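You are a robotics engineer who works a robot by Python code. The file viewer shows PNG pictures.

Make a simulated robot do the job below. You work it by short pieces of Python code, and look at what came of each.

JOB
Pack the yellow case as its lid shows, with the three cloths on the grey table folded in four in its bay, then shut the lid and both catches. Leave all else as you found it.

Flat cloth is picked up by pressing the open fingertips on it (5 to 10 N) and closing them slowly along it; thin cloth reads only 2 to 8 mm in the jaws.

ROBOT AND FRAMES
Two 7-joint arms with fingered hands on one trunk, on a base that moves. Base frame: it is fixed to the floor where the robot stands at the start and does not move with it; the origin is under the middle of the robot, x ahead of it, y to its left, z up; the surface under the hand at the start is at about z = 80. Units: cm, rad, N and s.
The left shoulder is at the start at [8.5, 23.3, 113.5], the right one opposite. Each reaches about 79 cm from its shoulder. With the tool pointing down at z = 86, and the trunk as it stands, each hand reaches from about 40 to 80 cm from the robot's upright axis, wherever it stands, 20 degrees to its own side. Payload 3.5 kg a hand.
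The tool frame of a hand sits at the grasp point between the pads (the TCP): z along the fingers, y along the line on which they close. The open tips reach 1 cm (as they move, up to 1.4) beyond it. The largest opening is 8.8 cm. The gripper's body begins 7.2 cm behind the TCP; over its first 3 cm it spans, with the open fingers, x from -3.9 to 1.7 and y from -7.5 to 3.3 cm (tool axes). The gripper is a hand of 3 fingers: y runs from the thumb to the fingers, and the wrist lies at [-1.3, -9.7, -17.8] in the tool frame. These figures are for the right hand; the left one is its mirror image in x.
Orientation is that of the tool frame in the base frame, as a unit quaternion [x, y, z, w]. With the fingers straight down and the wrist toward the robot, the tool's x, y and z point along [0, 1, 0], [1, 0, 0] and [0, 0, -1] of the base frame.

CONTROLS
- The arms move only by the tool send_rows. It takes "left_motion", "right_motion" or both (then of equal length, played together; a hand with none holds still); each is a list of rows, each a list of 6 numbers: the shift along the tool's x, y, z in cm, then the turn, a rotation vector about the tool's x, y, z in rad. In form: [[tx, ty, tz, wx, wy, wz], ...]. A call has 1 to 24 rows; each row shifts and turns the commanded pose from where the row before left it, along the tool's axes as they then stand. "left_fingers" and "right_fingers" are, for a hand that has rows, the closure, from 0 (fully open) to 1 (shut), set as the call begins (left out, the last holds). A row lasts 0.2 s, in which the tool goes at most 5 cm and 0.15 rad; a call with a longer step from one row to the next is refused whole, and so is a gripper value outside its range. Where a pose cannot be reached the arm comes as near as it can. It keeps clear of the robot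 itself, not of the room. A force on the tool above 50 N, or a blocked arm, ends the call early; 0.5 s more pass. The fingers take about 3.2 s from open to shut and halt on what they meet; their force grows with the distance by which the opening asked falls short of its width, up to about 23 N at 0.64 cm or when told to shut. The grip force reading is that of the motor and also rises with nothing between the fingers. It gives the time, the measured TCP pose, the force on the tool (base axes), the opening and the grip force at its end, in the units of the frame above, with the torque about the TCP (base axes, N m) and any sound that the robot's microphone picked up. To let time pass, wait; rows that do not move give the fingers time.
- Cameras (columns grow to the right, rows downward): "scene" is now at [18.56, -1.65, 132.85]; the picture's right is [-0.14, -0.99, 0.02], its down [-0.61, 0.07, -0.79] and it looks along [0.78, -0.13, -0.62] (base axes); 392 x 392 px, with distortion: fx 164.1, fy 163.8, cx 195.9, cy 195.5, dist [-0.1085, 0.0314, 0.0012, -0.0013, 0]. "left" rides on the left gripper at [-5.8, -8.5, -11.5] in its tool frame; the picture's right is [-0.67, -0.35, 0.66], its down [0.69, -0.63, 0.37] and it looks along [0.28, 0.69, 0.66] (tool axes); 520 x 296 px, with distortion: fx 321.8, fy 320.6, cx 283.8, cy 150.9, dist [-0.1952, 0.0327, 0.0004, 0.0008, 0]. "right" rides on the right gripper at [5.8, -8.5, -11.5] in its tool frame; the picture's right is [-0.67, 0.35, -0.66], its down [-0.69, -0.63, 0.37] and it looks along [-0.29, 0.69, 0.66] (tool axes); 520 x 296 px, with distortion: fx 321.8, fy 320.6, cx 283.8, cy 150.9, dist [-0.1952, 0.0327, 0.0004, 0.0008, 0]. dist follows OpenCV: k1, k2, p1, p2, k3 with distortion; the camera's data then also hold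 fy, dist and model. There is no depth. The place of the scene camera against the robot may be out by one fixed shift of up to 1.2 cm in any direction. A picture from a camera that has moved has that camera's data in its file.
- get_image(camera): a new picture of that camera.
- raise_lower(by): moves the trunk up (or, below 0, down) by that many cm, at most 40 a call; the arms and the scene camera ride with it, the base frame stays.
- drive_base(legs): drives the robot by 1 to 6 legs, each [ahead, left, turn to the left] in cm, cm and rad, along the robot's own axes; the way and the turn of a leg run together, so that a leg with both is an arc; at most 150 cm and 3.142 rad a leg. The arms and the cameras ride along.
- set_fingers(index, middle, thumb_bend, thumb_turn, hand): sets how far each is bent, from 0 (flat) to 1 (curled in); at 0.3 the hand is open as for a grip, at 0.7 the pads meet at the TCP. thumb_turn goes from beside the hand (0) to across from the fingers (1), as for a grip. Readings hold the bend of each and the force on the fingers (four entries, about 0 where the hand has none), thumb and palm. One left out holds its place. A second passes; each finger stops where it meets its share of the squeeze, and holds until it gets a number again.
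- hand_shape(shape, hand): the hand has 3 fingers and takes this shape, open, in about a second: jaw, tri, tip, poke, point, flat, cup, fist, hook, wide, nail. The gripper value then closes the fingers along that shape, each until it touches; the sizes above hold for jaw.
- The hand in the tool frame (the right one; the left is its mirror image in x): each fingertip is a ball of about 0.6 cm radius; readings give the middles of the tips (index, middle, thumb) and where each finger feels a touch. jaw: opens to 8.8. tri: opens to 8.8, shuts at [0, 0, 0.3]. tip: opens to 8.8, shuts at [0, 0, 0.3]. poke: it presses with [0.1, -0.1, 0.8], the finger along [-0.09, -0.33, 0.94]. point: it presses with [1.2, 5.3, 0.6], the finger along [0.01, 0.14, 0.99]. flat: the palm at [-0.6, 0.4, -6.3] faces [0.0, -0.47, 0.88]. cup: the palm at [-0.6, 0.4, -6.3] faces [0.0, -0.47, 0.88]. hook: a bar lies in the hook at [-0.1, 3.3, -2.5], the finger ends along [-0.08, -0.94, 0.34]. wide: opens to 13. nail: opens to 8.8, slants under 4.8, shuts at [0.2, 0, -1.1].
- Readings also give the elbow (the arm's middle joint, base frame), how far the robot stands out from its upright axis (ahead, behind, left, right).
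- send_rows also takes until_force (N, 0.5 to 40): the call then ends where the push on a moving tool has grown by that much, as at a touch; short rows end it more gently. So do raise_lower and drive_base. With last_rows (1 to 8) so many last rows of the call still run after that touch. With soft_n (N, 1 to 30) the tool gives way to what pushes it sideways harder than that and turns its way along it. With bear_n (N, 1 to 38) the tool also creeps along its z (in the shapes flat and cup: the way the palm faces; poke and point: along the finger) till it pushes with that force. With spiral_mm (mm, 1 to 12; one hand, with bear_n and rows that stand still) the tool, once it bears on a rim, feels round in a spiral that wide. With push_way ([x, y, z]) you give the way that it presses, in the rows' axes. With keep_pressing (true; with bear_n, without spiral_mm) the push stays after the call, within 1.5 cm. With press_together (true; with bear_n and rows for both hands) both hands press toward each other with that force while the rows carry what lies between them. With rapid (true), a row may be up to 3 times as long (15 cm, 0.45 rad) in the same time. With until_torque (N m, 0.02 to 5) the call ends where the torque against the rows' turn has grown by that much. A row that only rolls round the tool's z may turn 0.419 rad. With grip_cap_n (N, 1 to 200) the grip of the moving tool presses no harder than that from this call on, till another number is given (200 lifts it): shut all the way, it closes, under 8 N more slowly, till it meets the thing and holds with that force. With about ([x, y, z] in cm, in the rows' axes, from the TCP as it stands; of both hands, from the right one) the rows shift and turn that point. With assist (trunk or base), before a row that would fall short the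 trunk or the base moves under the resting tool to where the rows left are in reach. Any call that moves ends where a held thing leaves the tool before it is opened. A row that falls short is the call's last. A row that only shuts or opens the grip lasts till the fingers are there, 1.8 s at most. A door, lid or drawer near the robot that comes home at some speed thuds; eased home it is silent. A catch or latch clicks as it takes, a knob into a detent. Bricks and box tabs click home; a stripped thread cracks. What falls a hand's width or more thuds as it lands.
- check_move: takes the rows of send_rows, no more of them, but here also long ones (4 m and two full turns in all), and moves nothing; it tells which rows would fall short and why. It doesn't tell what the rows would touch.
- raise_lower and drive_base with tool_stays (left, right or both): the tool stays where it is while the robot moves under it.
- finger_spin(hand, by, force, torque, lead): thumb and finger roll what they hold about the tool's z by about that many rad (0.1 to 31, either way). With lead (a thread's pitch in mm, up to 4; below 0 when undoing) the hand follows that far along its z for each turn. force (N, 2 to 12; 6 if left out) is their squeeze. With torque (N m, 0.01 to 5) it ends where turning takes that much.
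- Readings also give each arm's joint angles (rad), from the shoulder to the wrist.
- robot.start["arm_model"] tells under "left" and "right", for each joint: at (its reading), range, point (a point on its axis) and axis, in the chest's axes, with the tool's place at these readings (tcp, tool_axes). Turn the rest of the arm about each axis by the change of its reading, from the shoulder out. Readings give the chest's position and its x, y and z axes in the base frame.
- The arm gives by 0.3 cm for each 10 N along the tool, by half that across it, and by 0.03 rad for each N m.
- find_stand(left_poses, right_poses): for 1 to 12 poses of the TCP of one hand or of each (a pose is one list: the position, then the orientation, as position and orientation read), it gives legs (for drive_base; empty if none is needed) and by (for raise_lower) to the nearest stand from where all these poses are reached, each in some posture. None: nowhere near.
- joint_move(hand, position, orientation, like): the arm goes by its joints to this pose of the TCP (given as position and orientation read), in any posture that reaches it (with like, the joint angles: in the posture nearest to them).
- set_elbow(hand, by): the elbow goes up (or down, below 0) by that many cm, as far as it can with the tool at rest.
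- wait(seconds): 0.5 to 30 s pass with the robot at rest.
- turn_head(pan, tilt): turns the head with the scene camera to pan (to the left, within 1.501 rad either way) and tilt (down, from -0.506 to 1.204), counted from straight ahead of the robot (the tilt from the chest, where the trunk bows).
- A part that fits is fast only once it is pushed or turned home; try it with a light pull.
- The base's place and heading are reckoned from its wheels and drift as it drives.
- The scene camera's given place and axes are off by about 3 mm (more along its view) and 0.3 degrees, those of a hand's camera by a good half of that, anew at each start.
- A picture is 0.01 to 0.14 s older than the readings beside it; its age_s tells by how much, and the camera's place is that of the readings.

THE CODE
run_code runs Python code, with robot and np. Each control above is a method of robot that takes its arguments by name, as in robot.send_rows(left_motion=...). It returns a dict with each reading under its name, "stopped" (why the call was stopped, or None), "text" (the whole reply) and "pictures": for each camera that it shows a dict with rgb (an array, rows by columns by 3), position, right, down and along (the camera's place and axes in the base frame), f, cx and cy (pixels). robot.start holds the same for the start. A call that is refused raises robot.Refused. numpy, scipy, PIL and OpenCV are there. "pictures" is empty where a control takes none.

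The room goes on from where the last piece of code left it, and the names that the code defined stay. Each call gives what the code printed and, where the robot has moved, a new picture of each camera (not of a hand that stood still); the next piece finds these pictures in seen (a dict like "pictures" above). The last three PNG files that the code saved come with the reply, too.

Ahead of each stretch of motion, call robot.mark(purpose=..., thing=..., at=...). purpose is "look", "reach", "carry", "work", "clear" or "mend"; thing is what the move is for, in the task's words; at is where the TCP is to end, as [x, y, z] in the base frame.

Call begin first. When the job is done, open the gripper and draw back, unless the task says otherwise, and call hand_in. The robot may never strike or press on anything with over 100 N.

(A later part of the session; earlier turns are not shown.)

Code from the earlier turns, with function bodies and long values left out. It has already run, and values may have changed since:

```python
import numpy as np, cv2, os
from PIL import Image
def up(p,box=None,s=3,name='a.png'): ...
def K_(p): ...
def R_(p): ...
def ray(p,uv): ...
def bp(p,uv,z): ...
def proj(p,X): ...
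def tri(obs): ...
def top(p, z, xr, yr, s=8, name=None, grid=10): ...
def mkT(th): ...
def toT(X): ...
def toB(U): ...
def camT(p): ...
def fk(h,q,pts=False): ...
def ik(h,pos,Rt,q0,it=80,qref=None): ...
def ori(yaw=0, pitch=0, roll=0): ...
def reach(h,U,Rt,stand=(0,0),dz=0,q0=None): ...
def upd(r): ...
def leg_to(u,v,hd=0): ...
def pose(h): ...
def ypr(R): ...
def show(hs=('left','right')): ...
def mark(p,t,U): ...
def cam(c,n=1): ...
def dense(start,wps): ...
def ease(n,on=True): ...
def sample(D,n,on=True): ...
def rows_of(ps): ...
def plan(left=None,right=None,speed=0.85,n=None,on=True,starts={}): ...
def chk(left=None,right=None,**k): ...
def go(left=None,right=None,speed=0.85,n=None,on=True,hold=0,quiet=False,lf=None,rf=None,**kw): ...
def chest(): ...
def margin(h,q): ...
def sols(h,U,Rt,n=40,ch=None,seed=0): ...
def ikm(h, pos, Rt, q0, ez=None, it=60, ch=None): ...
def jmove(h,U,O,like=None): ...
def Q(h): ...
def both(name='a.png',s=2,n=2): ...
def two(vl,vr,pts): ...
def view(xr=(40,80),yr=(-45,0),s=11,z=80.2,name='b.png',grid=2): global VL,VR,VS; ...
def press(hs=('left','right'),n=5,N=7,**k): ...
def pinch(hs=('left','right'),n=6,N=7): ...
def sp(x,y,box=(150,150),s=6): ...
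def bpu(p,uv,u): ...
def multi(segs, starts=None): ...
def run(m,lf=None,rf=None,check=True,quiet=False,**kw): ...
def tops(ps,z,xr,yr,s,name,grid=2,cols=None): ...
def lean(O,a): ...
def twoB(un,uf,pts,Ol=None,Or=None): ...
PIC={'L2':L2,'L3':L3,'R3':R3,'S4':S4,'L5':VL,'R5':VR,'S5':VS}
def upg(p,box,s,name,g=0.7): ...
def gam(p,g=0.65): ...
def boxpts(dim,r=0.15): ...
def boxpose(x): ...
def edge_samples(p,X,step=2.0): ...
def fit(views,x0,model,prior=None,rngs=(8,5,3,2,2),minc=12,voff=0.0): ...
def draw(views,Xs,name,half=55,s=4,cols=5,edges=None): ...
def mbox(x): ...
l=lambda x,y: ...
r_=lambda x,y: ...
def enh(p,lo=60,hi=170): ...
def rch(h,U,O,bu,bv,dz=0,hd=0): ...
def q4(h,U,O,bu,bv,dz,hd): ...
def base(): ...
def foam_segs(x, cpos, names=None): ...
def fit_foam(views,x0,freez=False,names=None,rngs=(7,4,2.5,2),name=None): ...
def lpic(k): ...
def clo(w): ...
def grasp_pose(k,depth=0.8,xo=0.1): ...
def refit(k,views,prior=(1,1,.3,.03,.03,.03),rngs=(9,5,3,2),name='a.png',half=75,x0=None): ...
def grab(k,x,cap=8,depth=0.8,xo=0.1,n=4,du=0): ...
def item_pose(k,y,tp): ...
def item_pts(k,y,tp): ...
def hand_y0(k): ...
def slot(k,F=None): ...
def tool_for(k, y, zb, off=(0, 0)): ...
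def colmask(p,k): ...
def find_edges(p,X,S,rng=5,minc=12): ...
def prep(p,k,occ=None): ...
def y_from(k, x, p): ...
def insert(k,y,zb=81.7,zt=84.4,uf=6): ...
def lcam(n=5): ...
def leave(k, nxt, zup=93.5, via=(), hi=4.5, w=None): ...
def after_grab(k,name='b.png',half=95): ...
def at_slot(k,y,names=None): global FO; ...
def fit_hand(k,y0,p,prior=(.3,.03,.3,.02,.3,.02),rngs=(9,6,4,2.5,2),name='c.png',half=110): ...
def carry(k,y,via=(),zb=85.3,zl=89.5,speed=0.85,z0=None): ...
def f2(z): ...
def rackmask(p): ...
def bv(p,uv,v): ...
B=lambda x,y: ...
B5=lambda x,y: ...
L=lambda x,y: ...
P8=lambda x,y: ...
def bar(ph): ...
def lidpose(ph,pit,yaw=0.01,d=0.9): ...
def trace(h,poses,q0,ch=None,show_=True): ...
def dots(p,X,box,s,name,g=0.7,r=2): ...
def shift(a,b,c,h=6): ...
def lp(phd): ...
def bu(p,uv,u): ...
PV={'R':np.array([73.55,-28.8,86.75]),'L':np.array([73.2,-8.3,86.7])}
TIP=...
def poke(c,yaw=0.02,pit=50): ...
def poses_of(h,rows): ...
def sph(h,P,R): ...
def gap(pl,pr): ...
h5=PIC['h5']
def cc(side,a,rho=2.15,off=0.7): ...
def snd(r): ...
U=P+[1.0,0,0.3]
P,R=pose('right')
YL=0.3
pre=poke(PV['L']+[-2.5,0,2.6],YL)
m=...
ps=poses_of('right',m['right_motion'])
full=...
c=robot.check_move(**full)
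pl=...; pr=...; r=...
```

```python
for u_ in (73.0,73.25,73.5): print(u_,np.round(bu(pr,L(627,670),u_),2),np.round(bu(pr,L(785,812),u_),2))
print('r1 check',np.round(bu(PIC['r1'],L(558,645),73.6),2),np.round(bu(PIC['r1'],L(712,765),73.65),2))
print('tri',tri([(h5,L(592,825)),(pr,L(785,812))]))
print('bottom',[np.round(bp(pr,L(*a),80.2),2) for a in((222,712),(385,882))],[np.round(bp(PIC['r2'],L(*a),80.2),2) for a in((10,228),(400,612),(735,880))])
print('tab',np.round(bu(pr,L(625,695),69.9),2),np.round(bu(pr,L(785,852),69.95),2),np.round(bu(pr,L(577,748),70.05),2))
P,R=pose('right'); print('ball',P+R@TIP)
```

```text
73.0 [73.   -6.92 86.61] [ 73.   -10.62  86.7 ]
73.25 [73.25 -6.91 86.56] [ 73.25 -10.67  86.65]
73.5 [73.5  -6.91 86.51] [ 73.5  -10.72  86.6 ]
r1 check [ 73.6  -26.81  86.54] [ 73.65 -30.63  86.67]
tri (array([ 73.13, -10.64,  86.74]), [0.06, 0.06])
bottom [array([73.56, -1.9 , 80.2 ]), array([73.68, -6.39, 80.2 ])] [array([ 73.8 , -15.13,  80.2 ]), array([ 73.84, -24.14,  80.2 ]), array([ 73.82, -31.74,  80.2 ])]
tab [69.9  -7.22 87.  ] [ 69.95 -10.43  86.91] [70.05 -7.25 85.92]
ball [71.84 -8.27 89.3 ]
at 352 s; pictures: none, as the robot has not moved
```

```python
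PV['L']=np.array([73.25,-8.78,86.62])
Ue,Oe=poke(cc('L',90),YL); mark('work','catches',Ue+[1.8,0,0.65])
m=multi([dict(right=[poke(cc('L',0)+[-0.05,0,0.6],YL)],n=3,on=False),dict(right=[poke(cc('L',a),YL) for a in (0,15,30,45,60,75,90)],n=11,on=False),dict(right=[(Ue+[0.92,0,0.4],Oe),(Ue+[1.85,0,0.68],Oe)],n=9,on=False)])
r=run(m,until_force=22); show(['left']); print(snd(r),r['right_fingertips'],r['right_touch'])
pr=cam('right',5); PIC['r6']=pr; upg(pr,(0,0,520,296),3,'b.png')
P,R=pose('right'); print('ball',P+R@np.array(r['right_fingertips'][0]))
```

```text
rows 23
t 356.9 stopped None base [20.92 -9.23 -0.52] chest [ 21.18  -9.38 118.38]
  right [73.38 -8.91 85.21] ypr [0.297, 0.876, 0.007] F [-17.56  -0.02  -5.1 ] gap 0.0 grip 0.2 ff [14.9, 2.5, 0.1, 0.0, 0.0, 0.0] elb [ 37.38 -36.58  99.  ]
  >> right joints allow a turn about the tool's z of: [0.524, -1.396]
t 356.9 stopped None base [20.92 -9.23 -0.52] chest [ 21.18  -9.38 118.38]
  left [ 82.83 -18.53  89.82] ypr [-1.153, -0.006, 0.001] F [ 0.83  5.17 23.4 ] gap 1.49 grip 0.0 ff [0.6, 1.7, 0.0, 0.1, 20.1, 0.0] elb [ 66.66  15.56 111.6 ]
  >> right joints allow a turn about the tool's z of: [0.524, -1.396]
[] [[0.31, -0.89, -0.07], [-0.71, -0.32, -4.04], [0.39, -0.45, -3.41]] [[-0.1, -0.77, 0.49], [-1.17, 3.11, -1.96], None]
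ball [72.69 -8.8  84.57]
at 357 s; pictures: scene, right, left, b.png
```

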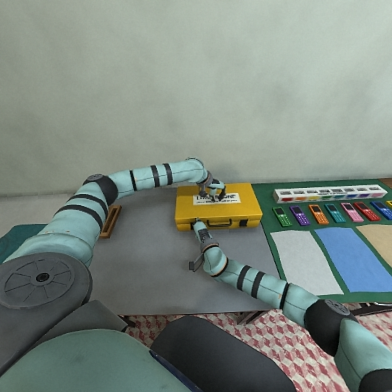

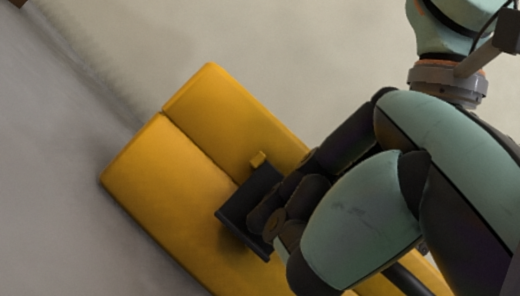

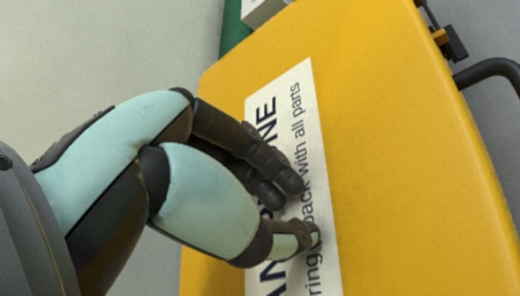

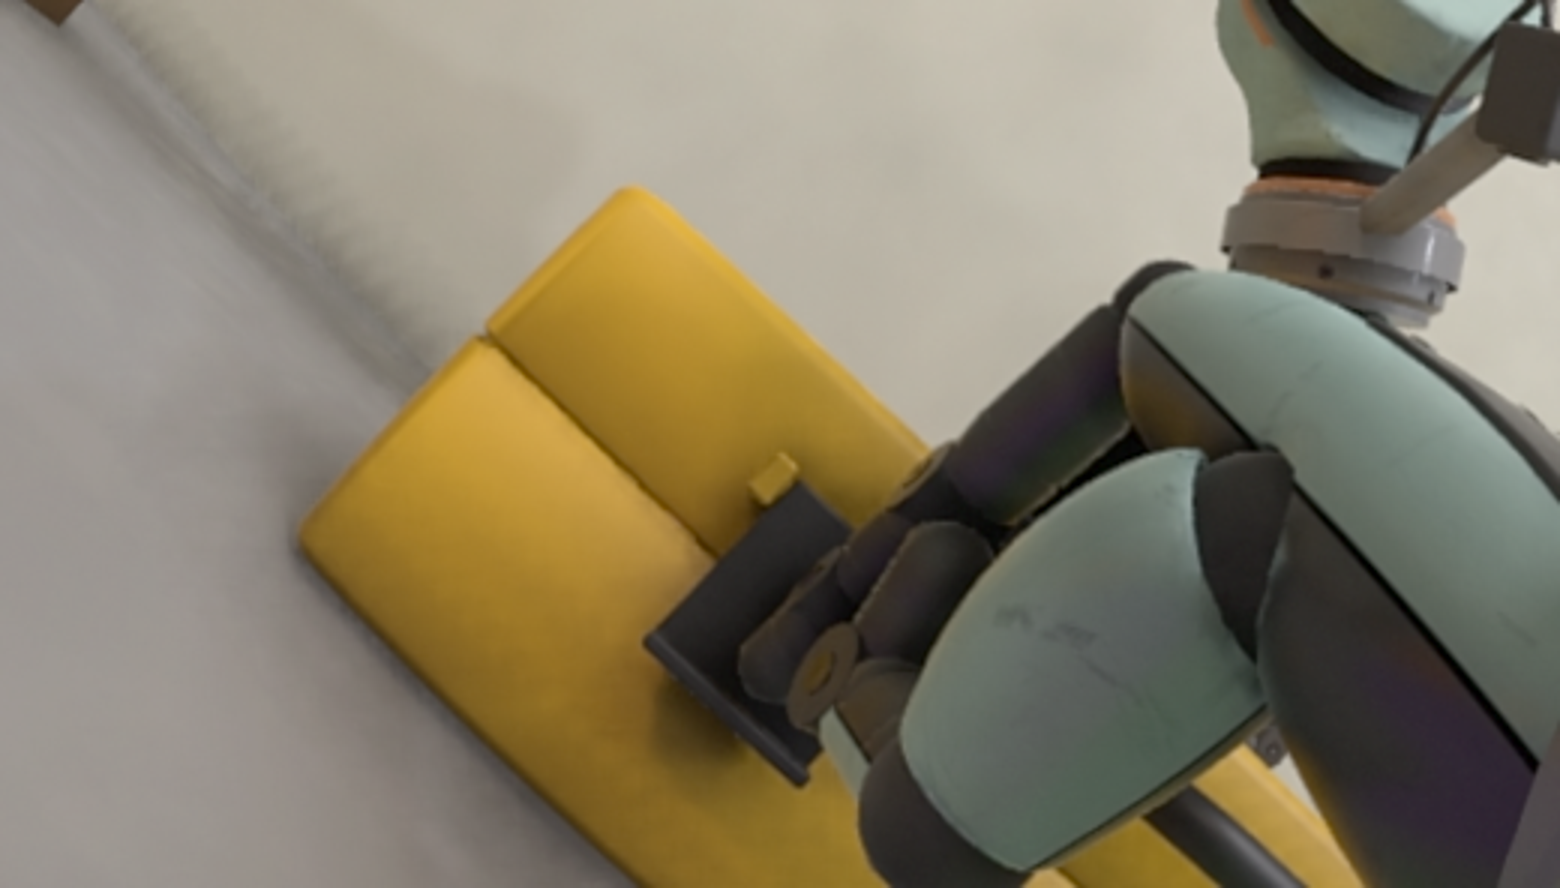

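```python
print(r['text'][-200:])
print('bottom now',[np.round(bp(pr,L(*a),80.2),2) for a in((305,553),(470,730),(635,885))])
print('lug',np.round(bv(pr,L(773,480),-6.91),2),np.round(bu(pr,L(773,480),73.25),2))
q4_=PIC['r4']; print('right catch: lug',np.round(bu(q4_,L(773,474),73.6),2),'tab corner',np.round(bv(q4_,L(648,655),-27.2),2), np.round(bu(q4_,L(648,655),72.6),2),np.round(bu(q4_,L(801,783),72.6),2))
print('left catch: tab corner',np.round(bu(pr,L(646,643),72.4),2),np.round(bu(pr,L(803,785),72.4),2))
s=cam('scene',8); PIC['S15']=s; s0=PIC['S14']
for n_,c in dict(FL=(177,228),FR=(260,217),BL=(177,188),BR=(249,184),phones=(300,214),box=(277,194)).items(): print(n_,shift(s0,s,c,5))
pl=lcam(); upg(pl,(340,0,520,120),8,'a.png')
a=gam(PIC['r4'])['rgb'][130:280,190:310]; b=gam(pr)['rgb'][130:280,190:310]
Image.fromarray(np.hstack([a,b])).resize((240*7,150*7),Image.BICUBIC).save('b.png')
```

```text
stands out: [63.0, 24.0, 51.0, 31.0]
chest position: [12.18, -19.7, 118.38]
chest axes: [[0.4373, -0.8939, -0.0986], [0.8983, 0.4394, 0.0003], [0.043, -0.0887, 0.9951]]
head pan, tilt: [0.497, 0.682]
bottom now [array([73.94, -1.83, 80.2 ]), array([73.77, -6.  , 80.2 ]), array([73.79, -9.72, 80.2 ])]
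lug [71.53 -6.91 86.57] [73.25 -6.82 86.63]
right catch: lug [ 73.6  -26.84  86.61] tab corner [ 72.78 -27.2   83.41] [ 72.6  -27.15  83.45] [ 72.6  -30.31  83.46]
left catch: tab corner [72.4  -7.16 83.55] [ 72.4  -10.31  83.59]
FL (array([ 0.4, -1.4]), 0.973)
FR (array([-1.1,  1.5]), 0.603)
BL (array([0.8, 0. ]), 0.975)
BR (array([0.1, 0.2]), 0.996)
phones (array([-0.5, -0.1]), 0.958)
box (array([-0.3,  0.2]), 0.993)
at 357 s; pictures: a.png, b.png
```

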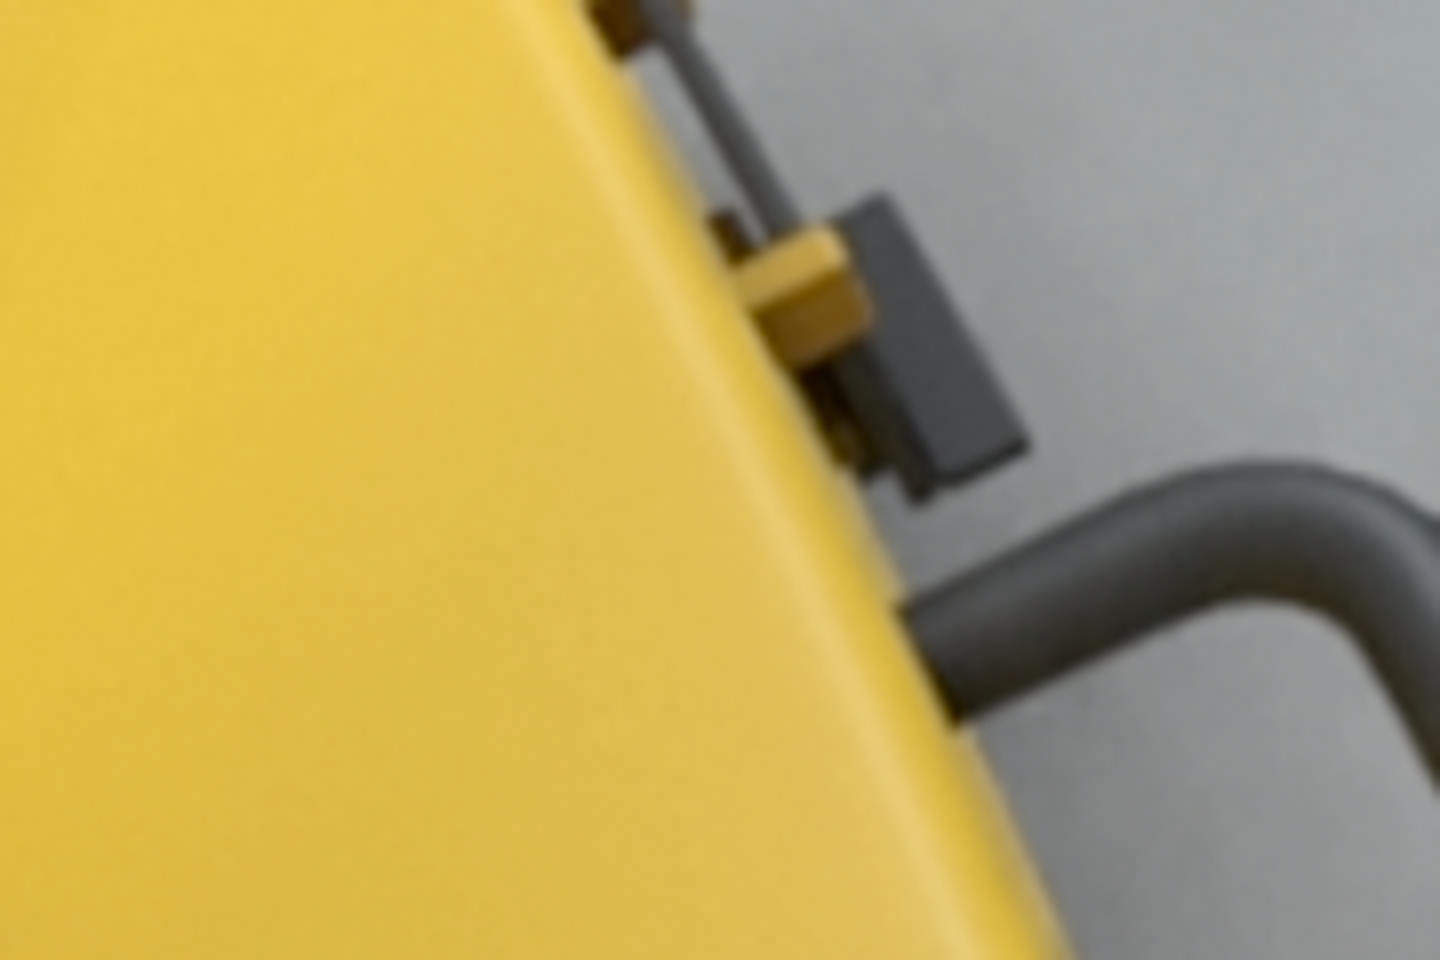

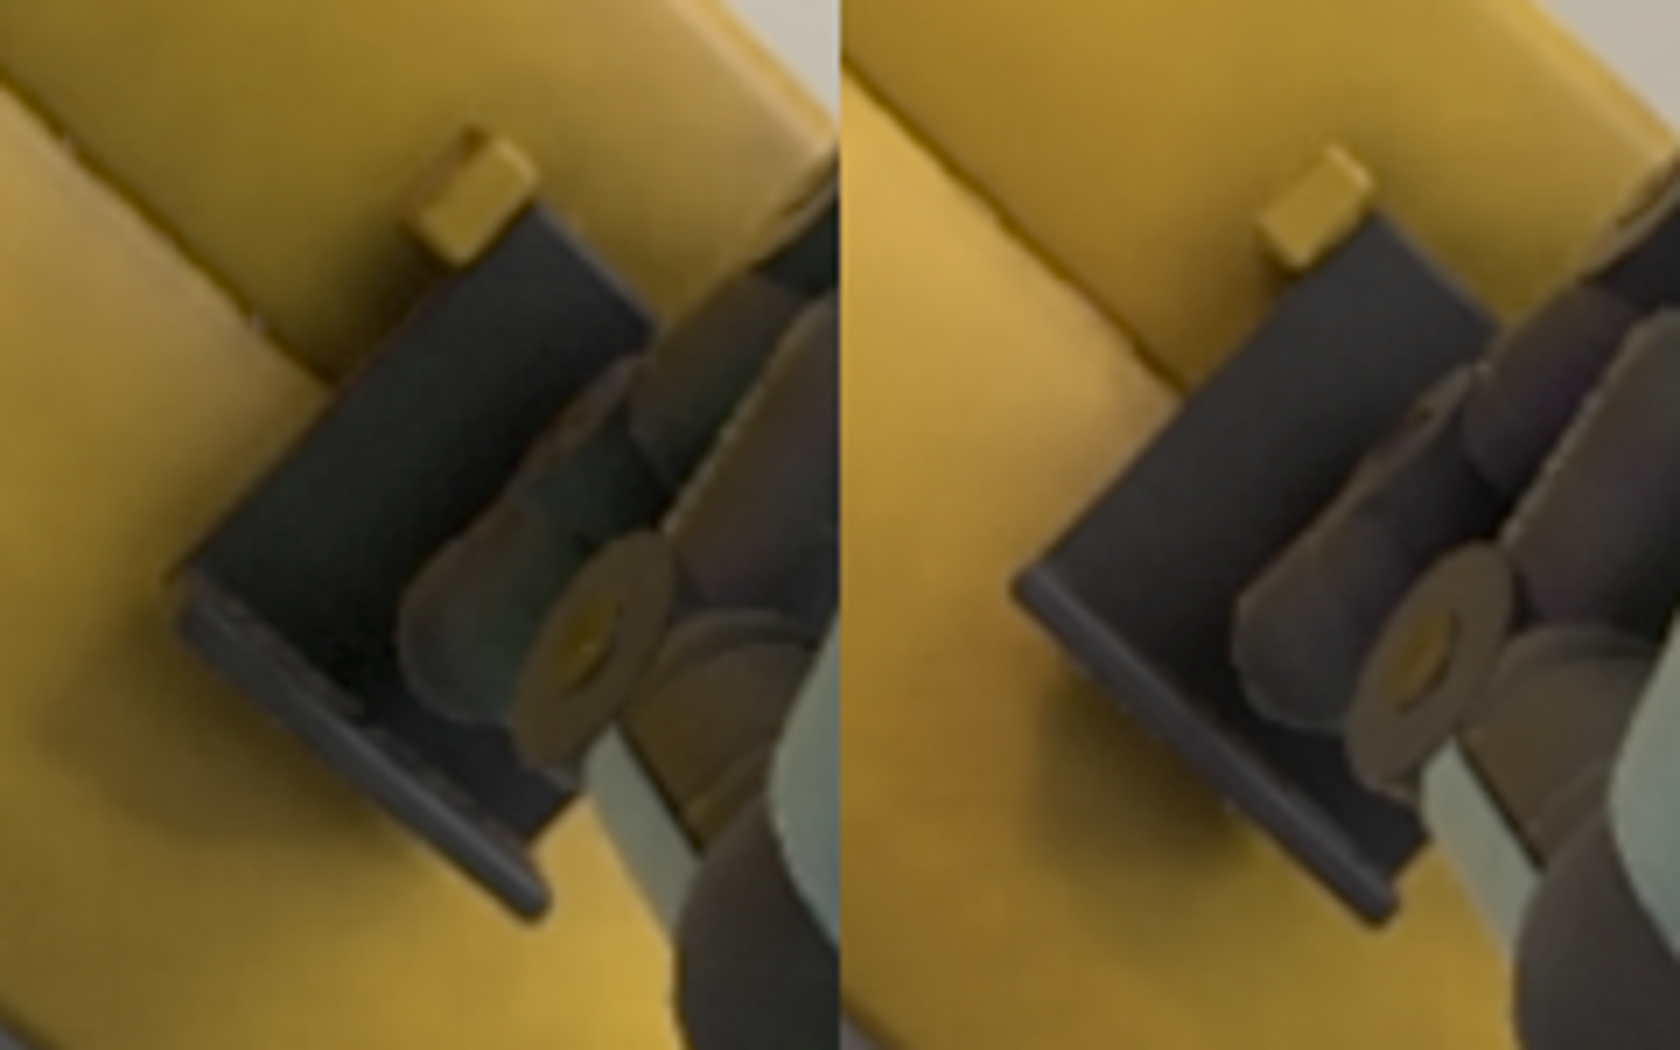

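```python
P,R=pose('right'); tb=np.array(r['right_fingertips'][0]); ball=P+R@tb
O2=ori(0.17,np.radians(55)); U1=ball-O2@tb+[0,0,-0.1]; U2=U1+[0.85,0,-0.05]
m=multi([dict(right=[(U1,O2)],n=3,on=False),dict(right=[(U2,O2)],n=6,on=False)])
c=robot.check_move(**m); print(c['text'])
if 'every row is in reach' in c['text']:
    mark('work','lid',[83,-18.5,89.6]); r=press(hs=('left',),n=4,N=35,keep_pressing=True); print(snd(r))
    mark('work','catches',U2)
    r=run(m,check=False,until_force=13); show(['left']); print(snd(r),r['right_fingertips'],r['right_touch'])
    pr=cam('right',5); PIC['r7']=pr; upg(pr,(0,0,520,296),3,'b.png')
    P,R=pose('right'); print('ball',P+R@np.array(r['right_fingertips'][0]))
```

```text
every row is in reach
right fingertips at the last pose, as now bent (base frame): [[56.2, -49.2, 84.4], [53.1, -48.9, 87.1], [54.0, -48.1, 86.7]]
t 358.2 stopped None base [20.8  -9.23 -0.52] chest [ 21.06  -9.37 118.38]
  left [ 82.91 -18.67  89.74] ypr [-1.149, 0.01, 0.001] F [ 5.    3.67 33.  ] gap 1.43 grip 0.0 ff [15.8, 1.1, 0.1, 0.0, 14.5, 0.1] elb [ 66.6   15.64 111.4 ]
  >> left joints allow a turn about the tool's z of: [1.222, -1.92]
[]
rows 9
t 360.5 stopped None base [20.51 -9.29 -0.52] chest [ 20.77  -9.44 118.39]
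  right [73.72 -8.95 85.62] ypr [0.178, 0.964, -0.008] F [-23.96  -0.76   6.9 ] gap 0.0 grip 0.2 ff [23.9, 0.0, 0.0, 0.0, 0.1, 0.1] elb [ 37.05 -33.78  98.4 ]
  >> right joints allow a turn about the tool's z of: [0.175, -1.571]
t 360.5 stopped None base [20.51 -9.29 -0.52] chest [ 20.77  -9.44 118.39]
  left [ 82.68 -18.93  89.86] ypr [-1.149, 0.014, -0.001] F [ 3.43 -1.29 34.8 ] gap 1.49 grip 0.0 ff [11.4, 1.7, 0.0, 0.0, 21.0, 0.0] elb [ 66.63  15.42 111.3 ]
  >> right joints allow a turn about the tool's z of: [0.175, -1.571]
[] [[0.39, -0.73, -0.31], [-0.7, -0.35, -4.04], [0.45, -0.3, -3.48]] [[0.41, -0.69, 0.24], None, None]
ball [72.99 -8.68 85.2 ]
at 361 s; pictures: scene, right, left, b.png
```

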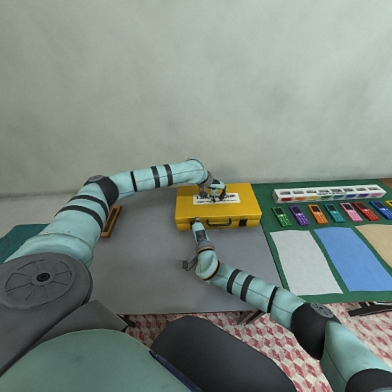

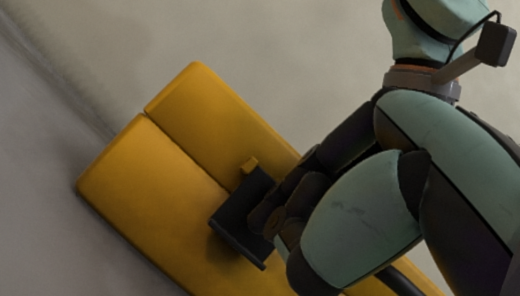

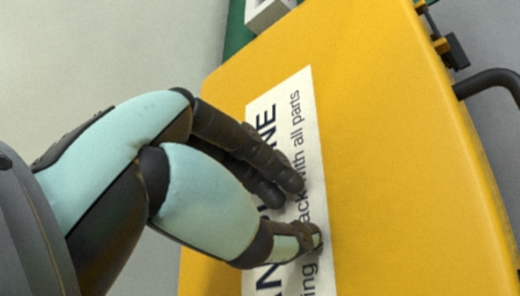

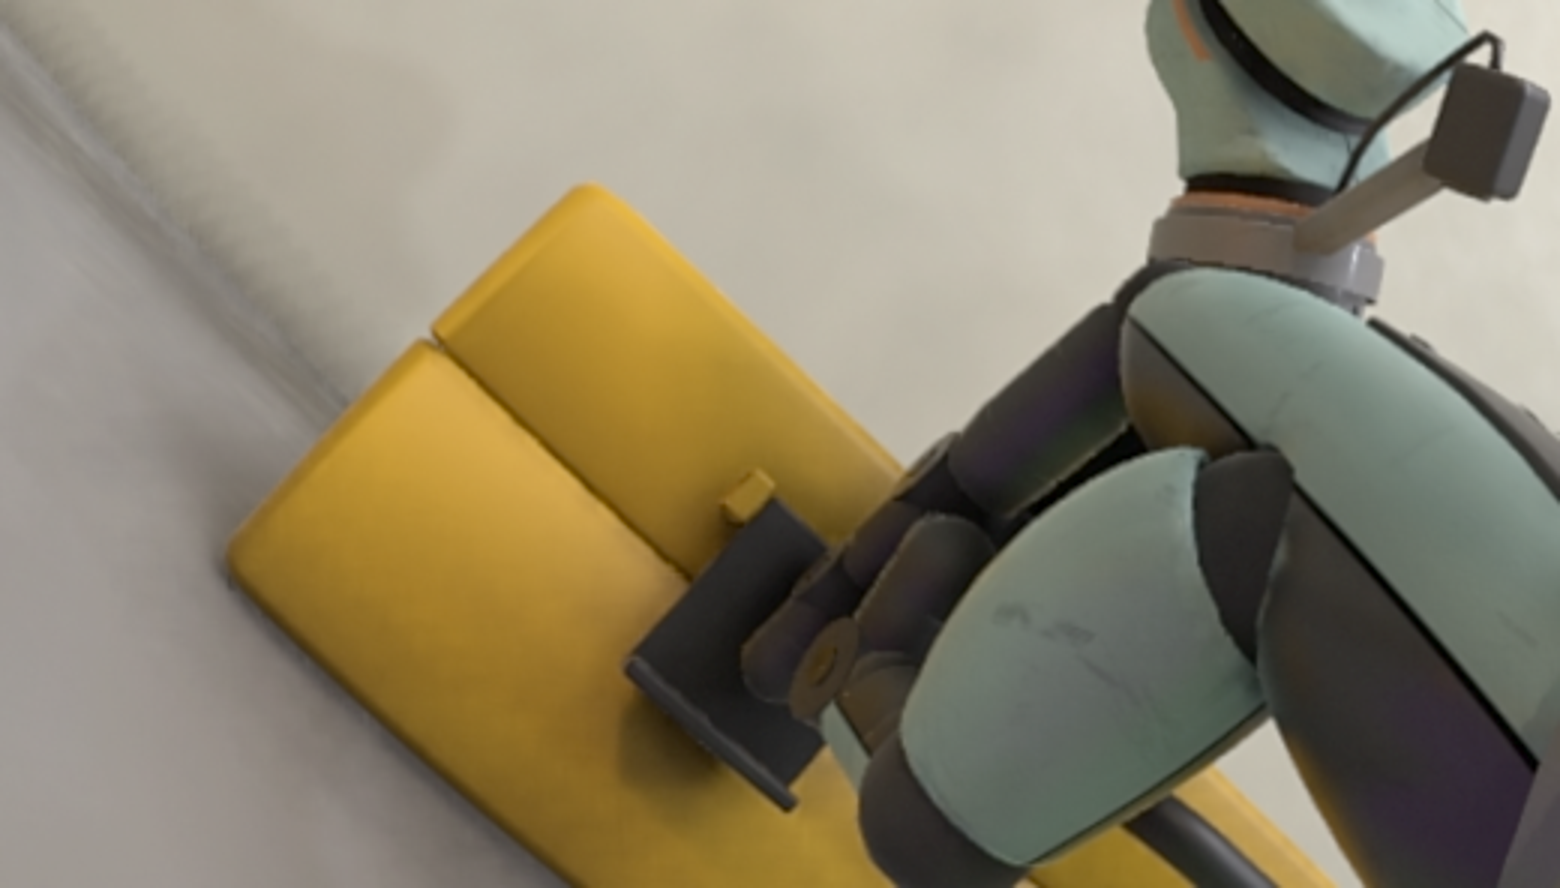

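```python
print(r['right_wrist_torque'],r['right_ft_force'],Q('right'),r['right_elbow'])
P,R=pose('right'); print('wrist',P+R@np.array([-1.3,-9.7,-17.8]),'cam',P+R@np.array([5.8,-8.5,-11.5]))
cp,cr=chest(); _,_,Pj,Aj=fk('right',Q('right')); print(np.round(Pj@cr.T+cp,1)); print(np.round(Aj@cr.T,2))
print('bottom now',[np.round(bp(pr,L(*a),80.2),2) for a in((232,578),(400,740),(565,885))])
print('lug',np.round(bu(pr,L(748,497),73.6),2),'tab',np.round(bu(pr,L(628,670),72.6),2),np.round(bu(pr,L(791,808),72.6),2))
pl=lcam(); upg(pl,(420,176,520,296),8,'a.png'); s=cam('scene',8); upg(s,(160,190,300,320),8,'c.png')
print(proj(pl,np.array([PV['L']+[0.3,-1.9,0],PV['L']+[-0.6,-1.6,-3.1]])))
```

```text
[0.02, 0.05, 0.06] [-20.2, 12.9, 6.9] [ 0.98 -0.14 -1.48  1.01 -0.8  -0.97  2.3 ] [11.5, -48.8, 98.4]
wrist [ 54.08 -13.66  87.81] cam [58.64 -5.68 85.17]
[[ 15.5 -26.2 118.1]
 [ 13.8 -32.7 118.8]
 [ 20.3 -33.8 112.7]
 [ 36.3 -33.5  98.6]
 [ 42.9 -28.3  94. ]
 [ 53.9 -13.4  88. ]
 [ 59.3 -12.5  88.2]]
[[-0.45 -0.84  0.29]
 [-0.67  0.1  -0.74]
 [ 0.73 -0.12 -0.68]
 [ 0.65 -0.19  0.73]
 [ 0.57  0.76 -0.31]
 [ 0.37  0.65  0.66]
 [ 0.98  0.17  0.04]]
bottom now [array([73.91, -1.77, 80.2 ]), array([73.87, -5.38, 80.2 ]), array([73.74, -8.76, 80.2 ])]
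lug [73.6  -6.75 86.61] tab [72.6  -7.1  83.54] [ 72.6  -10.25  83.58]
[[560.66 366.34]
 [583.65 358.91]]
at 361 s; pictures: a.png, c.png
```

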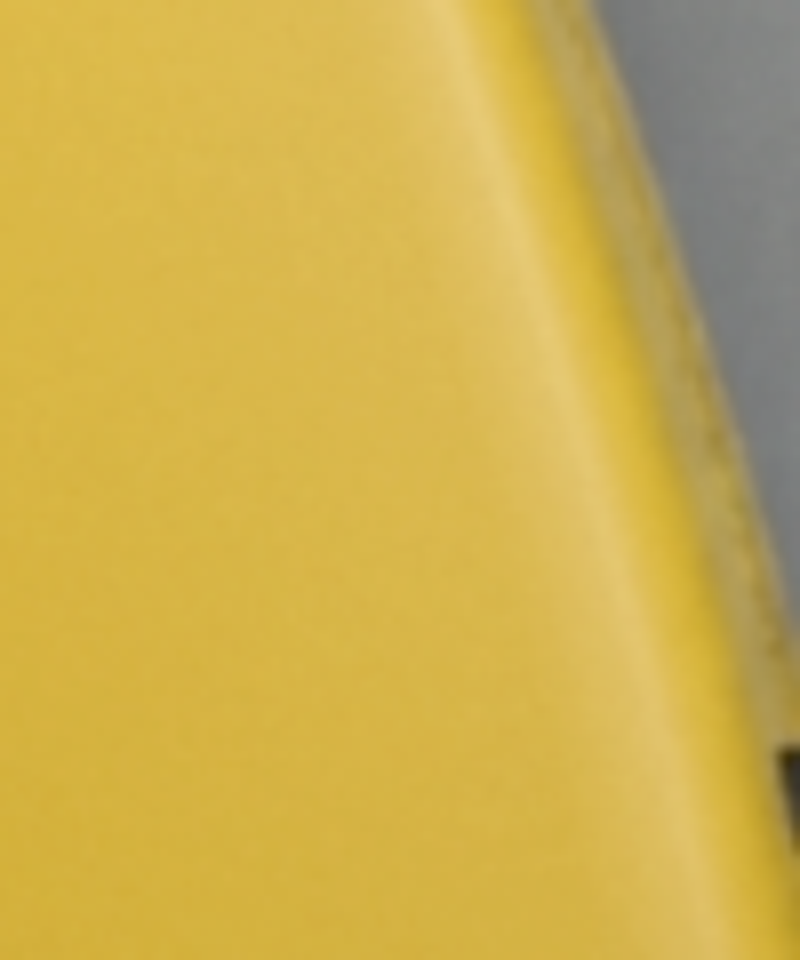

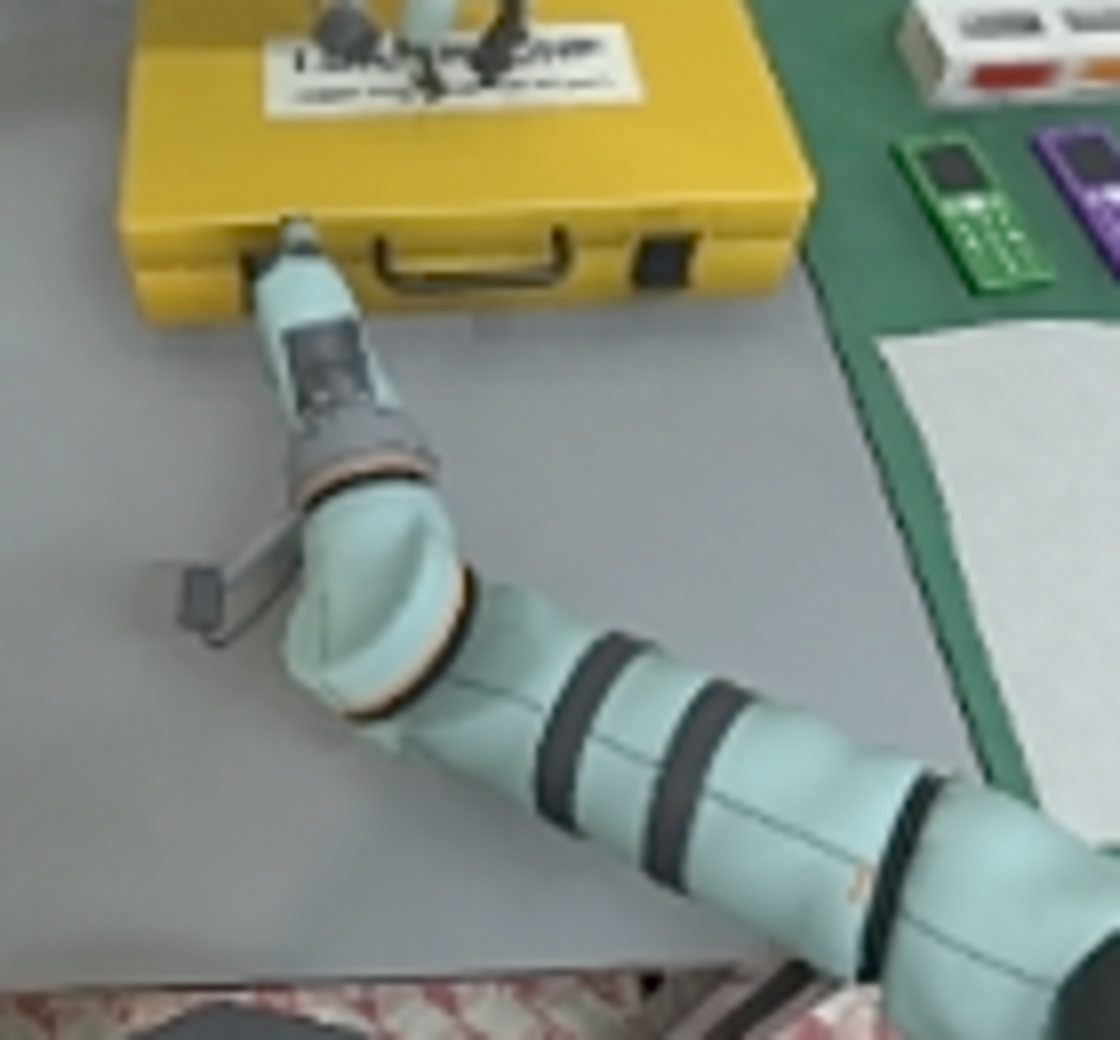

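```python
P,R=pose('right'); mark('mend','catches',P+[-1.6,0,-1.2])
r=go(right=[(P+[-2.2,0,-0.15],R),(P+[-2.55,0,-0.7],R)],n=5); print(snd(r),r['right_fingertips'],r['right_touch'])
pr=cam('right',6); PIC['r8']=pr; upg(pr,(170,110,330,296),6,'b.png')
P,R=pose('right'); print('ball',P+R@np.array(r['right_fingertips'][0]))
```

```text
rows 5
t 362.1 stopped None base [20.92 -9.26 -0.52] chest [ 21.18  -9.4  118.37]
  right [71.95 -9.06 84.57] ypr [0.177, 0.966, -0.014] F [-1.98  0.59  1.  ] gap 0.0 grip 0.0 ff [3.0, 0.1, 0.1, 0.0, 0.0, 0.0] elb [ 35.81 -34.63  97.1 ]
  >> right joints allow a turn about the tool's z of: [0.349, -1.745]
[] [[0.07, 0.77, 0.5], [-0.7, -0.35, -4.04], [0.45, -0.3, -3.48]] [[0.16, 1.17, 0.97], None, None]
ball [72.78 -8.84 84.92]
at 362 s; pictures: scene, right, b.png
```

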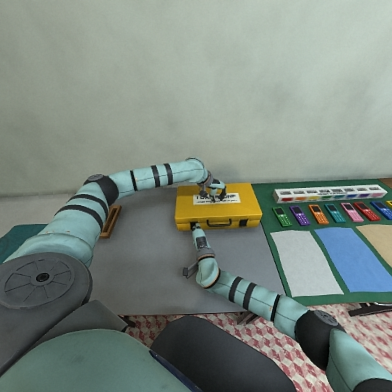

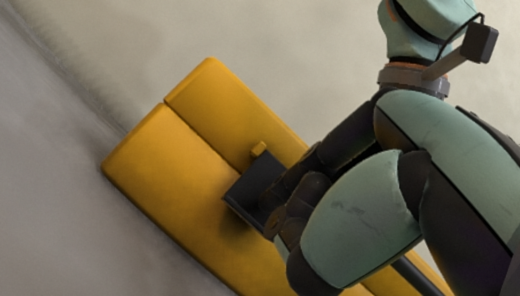

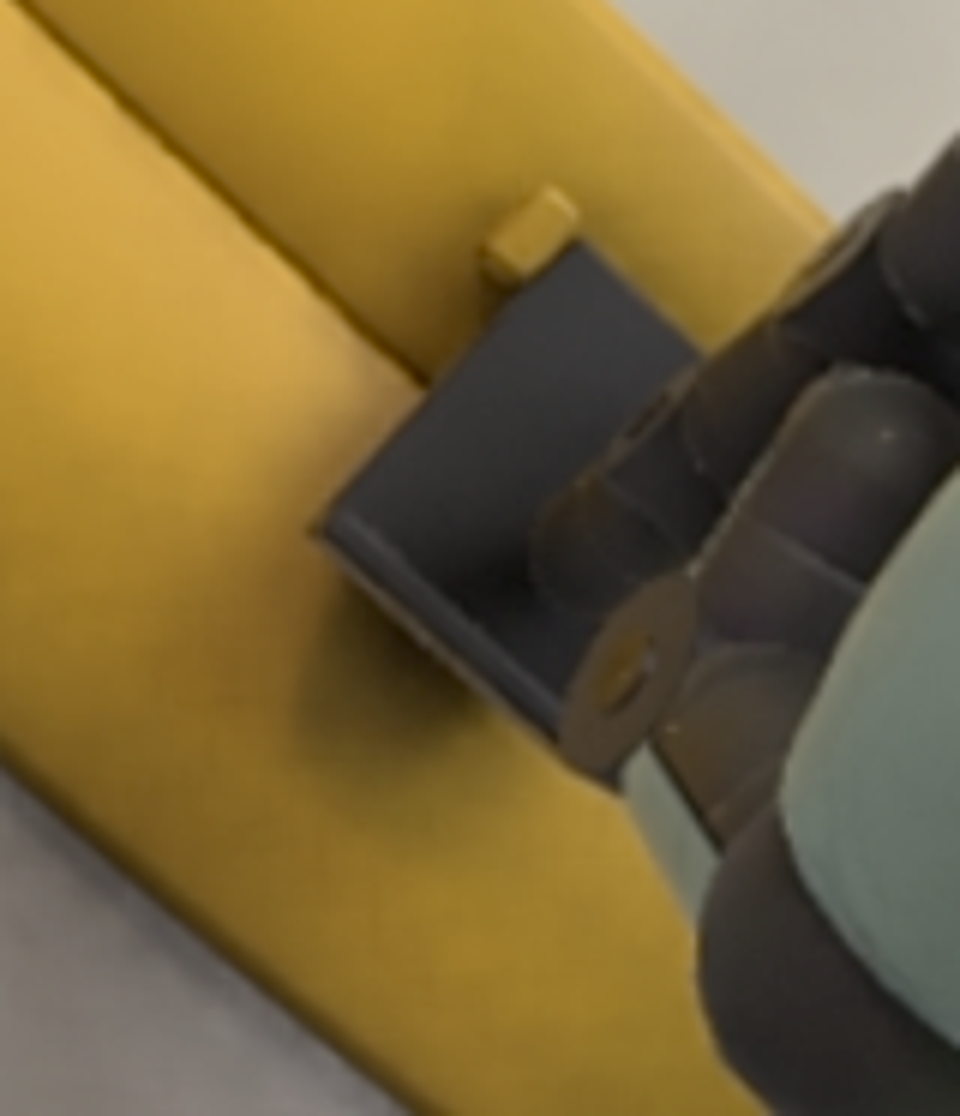

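```python
P,R=pose('right'); mark('mend','catches',[73.8,P[1],84.6])
m=multi([dict(right=[(P+[-0.75,0,-0.22],R)],n=3,on=False),dict(right=[(P+[0.1,0,-0.3],R)],n=2,on=False),dict(right=[(P+[2.65,0,-0.2],R)],n=10,on=False)])
r=run(m,until_force=24); show(['left']); print(snd(r),r['right_fingertips'],r['right_touch'],r['right_wrist_torque'])
pr=cam('right',6); PIC['r9']=pr; upg(pr,(170,110,330,296),6,'b.png')
P,R=pose('right'); print('ball',P+R@np.array(r['right_fingertips'][0]))
```

```text
rows 15
t 365.7 stopped stopped in row 15 (right hand): the force on the tool changed by as much as was asked; the commanded pose now lies on the row's line, as far along as the tool got base [20.65 -9.18 -0.52] chest [ 20.91  -9.33 118.37]
  right [73.36 -8.97 84.61] ypr [0.18, 0.96, -0.015] F [-14.55  -3.17   0.6 ] gap 0.0 grip 0.1 ff [16.6, 0.0, 0.0, 0.1, 0.1, 0.0] elb [ 36.43 -33.6   97.7 ]
  >> right joints allow a turn about the tool's z of: [0.175, -1.745]
  >> heard: click
  >> stopped in row 15 (right hand): the force on the tool changed by as much as was asked; the commanded pose now lies on the row's line, as far along as the tool got
t 365.7 stopped stopped in row 15 (right hand): the force on the tool changed by as much as was asked; the commanded pose now lies on the row's line, as far along as the tool got base [20.65 -9.18 -0.52] chest [ 20.91  -9.33 118.37]
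  left [ 82.64 -18.59  89.81] ypr [-1.151, -0.006, 0.001] F [-1.9   7.91 34.8 ] gap 1.46 grip 0.0 ff [2.9, 0.7, 0.0, 0.0, 31.4, 0.0] elb [ 66.72  15.47 111.5 ]
  >> right joints allow a turn about the tool's z of: [0.175, -1.745]
  >> heard: click
  >> stopped in row 15 (right hand): the force on the tool changed by as much as was asked; the commanded pose now lies on the row's line, as far along as the tool got
['heard: click'] [[0.35, -0.49, -0.01], [-0.7, -0.35, -4.04], [0.52, -0.41, -3.36]] [[0.39, -0.37, 0.75], None, None] [0.12, 0.13, -0.06]
ball [73.01 -8.67 84.21]
at 366 s; pictures: scene, right, b.png
```

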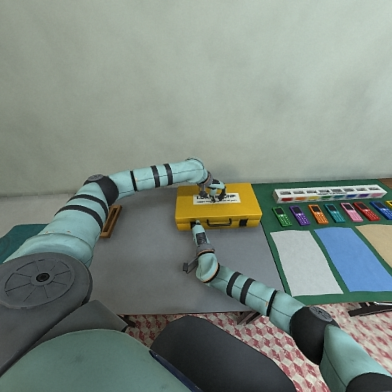

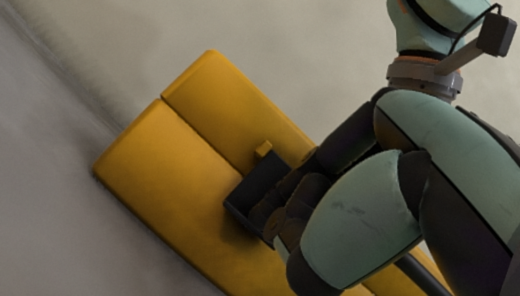

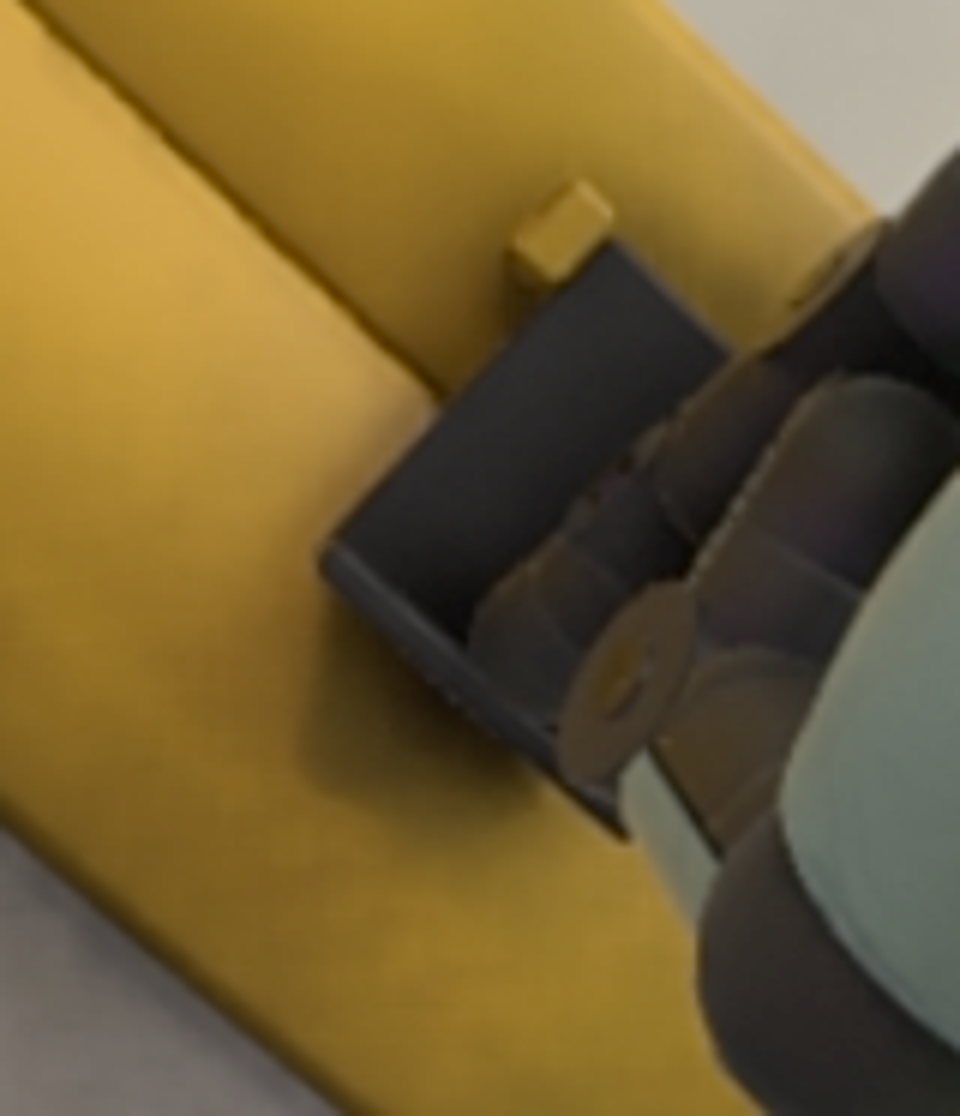

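```python
P,R=pose('right'); Pl,Rl=pose('left')
UR=np.array([61,-30,97.]); ULe=np.array([79,5,97.])
m=multi([dict(right=[(P+[-1.3,0,0.25],R),(P+[-3.2,-0.2,0.9],R)],left=[(Pl,Rl)],n=4,on=False),
         dict(right=[(P+[-7,-2.5,4.5],ori(0.17,0.85)),(UR,ori(0.1,0.5))],left=[(Pl+[0,0,3],Rl),(np.array([82,-11,96.]),Rl),(ULe,ori(-1.15,0.1))],n=11)])
print(np.round([gap(a,b) for a,b in zip(poses_of('left',m['left_motion']),poses_of('right',m['right_motion']))],1))
mark('clear','case',UR)
r=run(m)
if r is not None:
    print(snd(r))
    pl=lcam(); PIC['k9']=pl; upg(pl,(0,0,520,296),3,'a.png'); upg(pl,(300,0,480,180),6,'b.png')
    s=cam('scene',8); PIC['S16']=s; upg(s,(160,160,280,260),9,'c.png')
```

```text
[ 8.5  8.6  8.7  8.8  9.5 10.7 11.  12.1 14.2 17.1 20.1 23.8 27.9 31.2 32.8]
rows 15
t 369.8 stopped None base [21.54 -9.39 -0.52] chest [ 21.8   -9.54 118.31]
  left [79.5   4.95 95.03] ypr [-1.153, 0.1, -0.001] F [ 1.2  -0.87  1.2 ] gap 1.67 grip 0.1 ff [0.0, 0.0, 0.0, 0.0, 0.0, 0.1] elb [ 55.58  32.45 124.1 ]
  right [ 61.58 -30.18  96.33] ypr [0.095, 0.5, 0.008] F [ 1.66  0.05 -1.5 ] gap 0.0 grip 0.0 ff [0.0, 0.1, 0.0, 0.1, 0.1, 0.0] elb [ 28.45 -56.99 106.2 ]
  >> left joints allow a turn about the tool's z of: [1.745, -0.175]
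  >> right joints allow a turn about the tool's z of: [1.396, -2.967]
[]
at 370 s; pictures: scene, right, left, a.png, b.png, c.png
```

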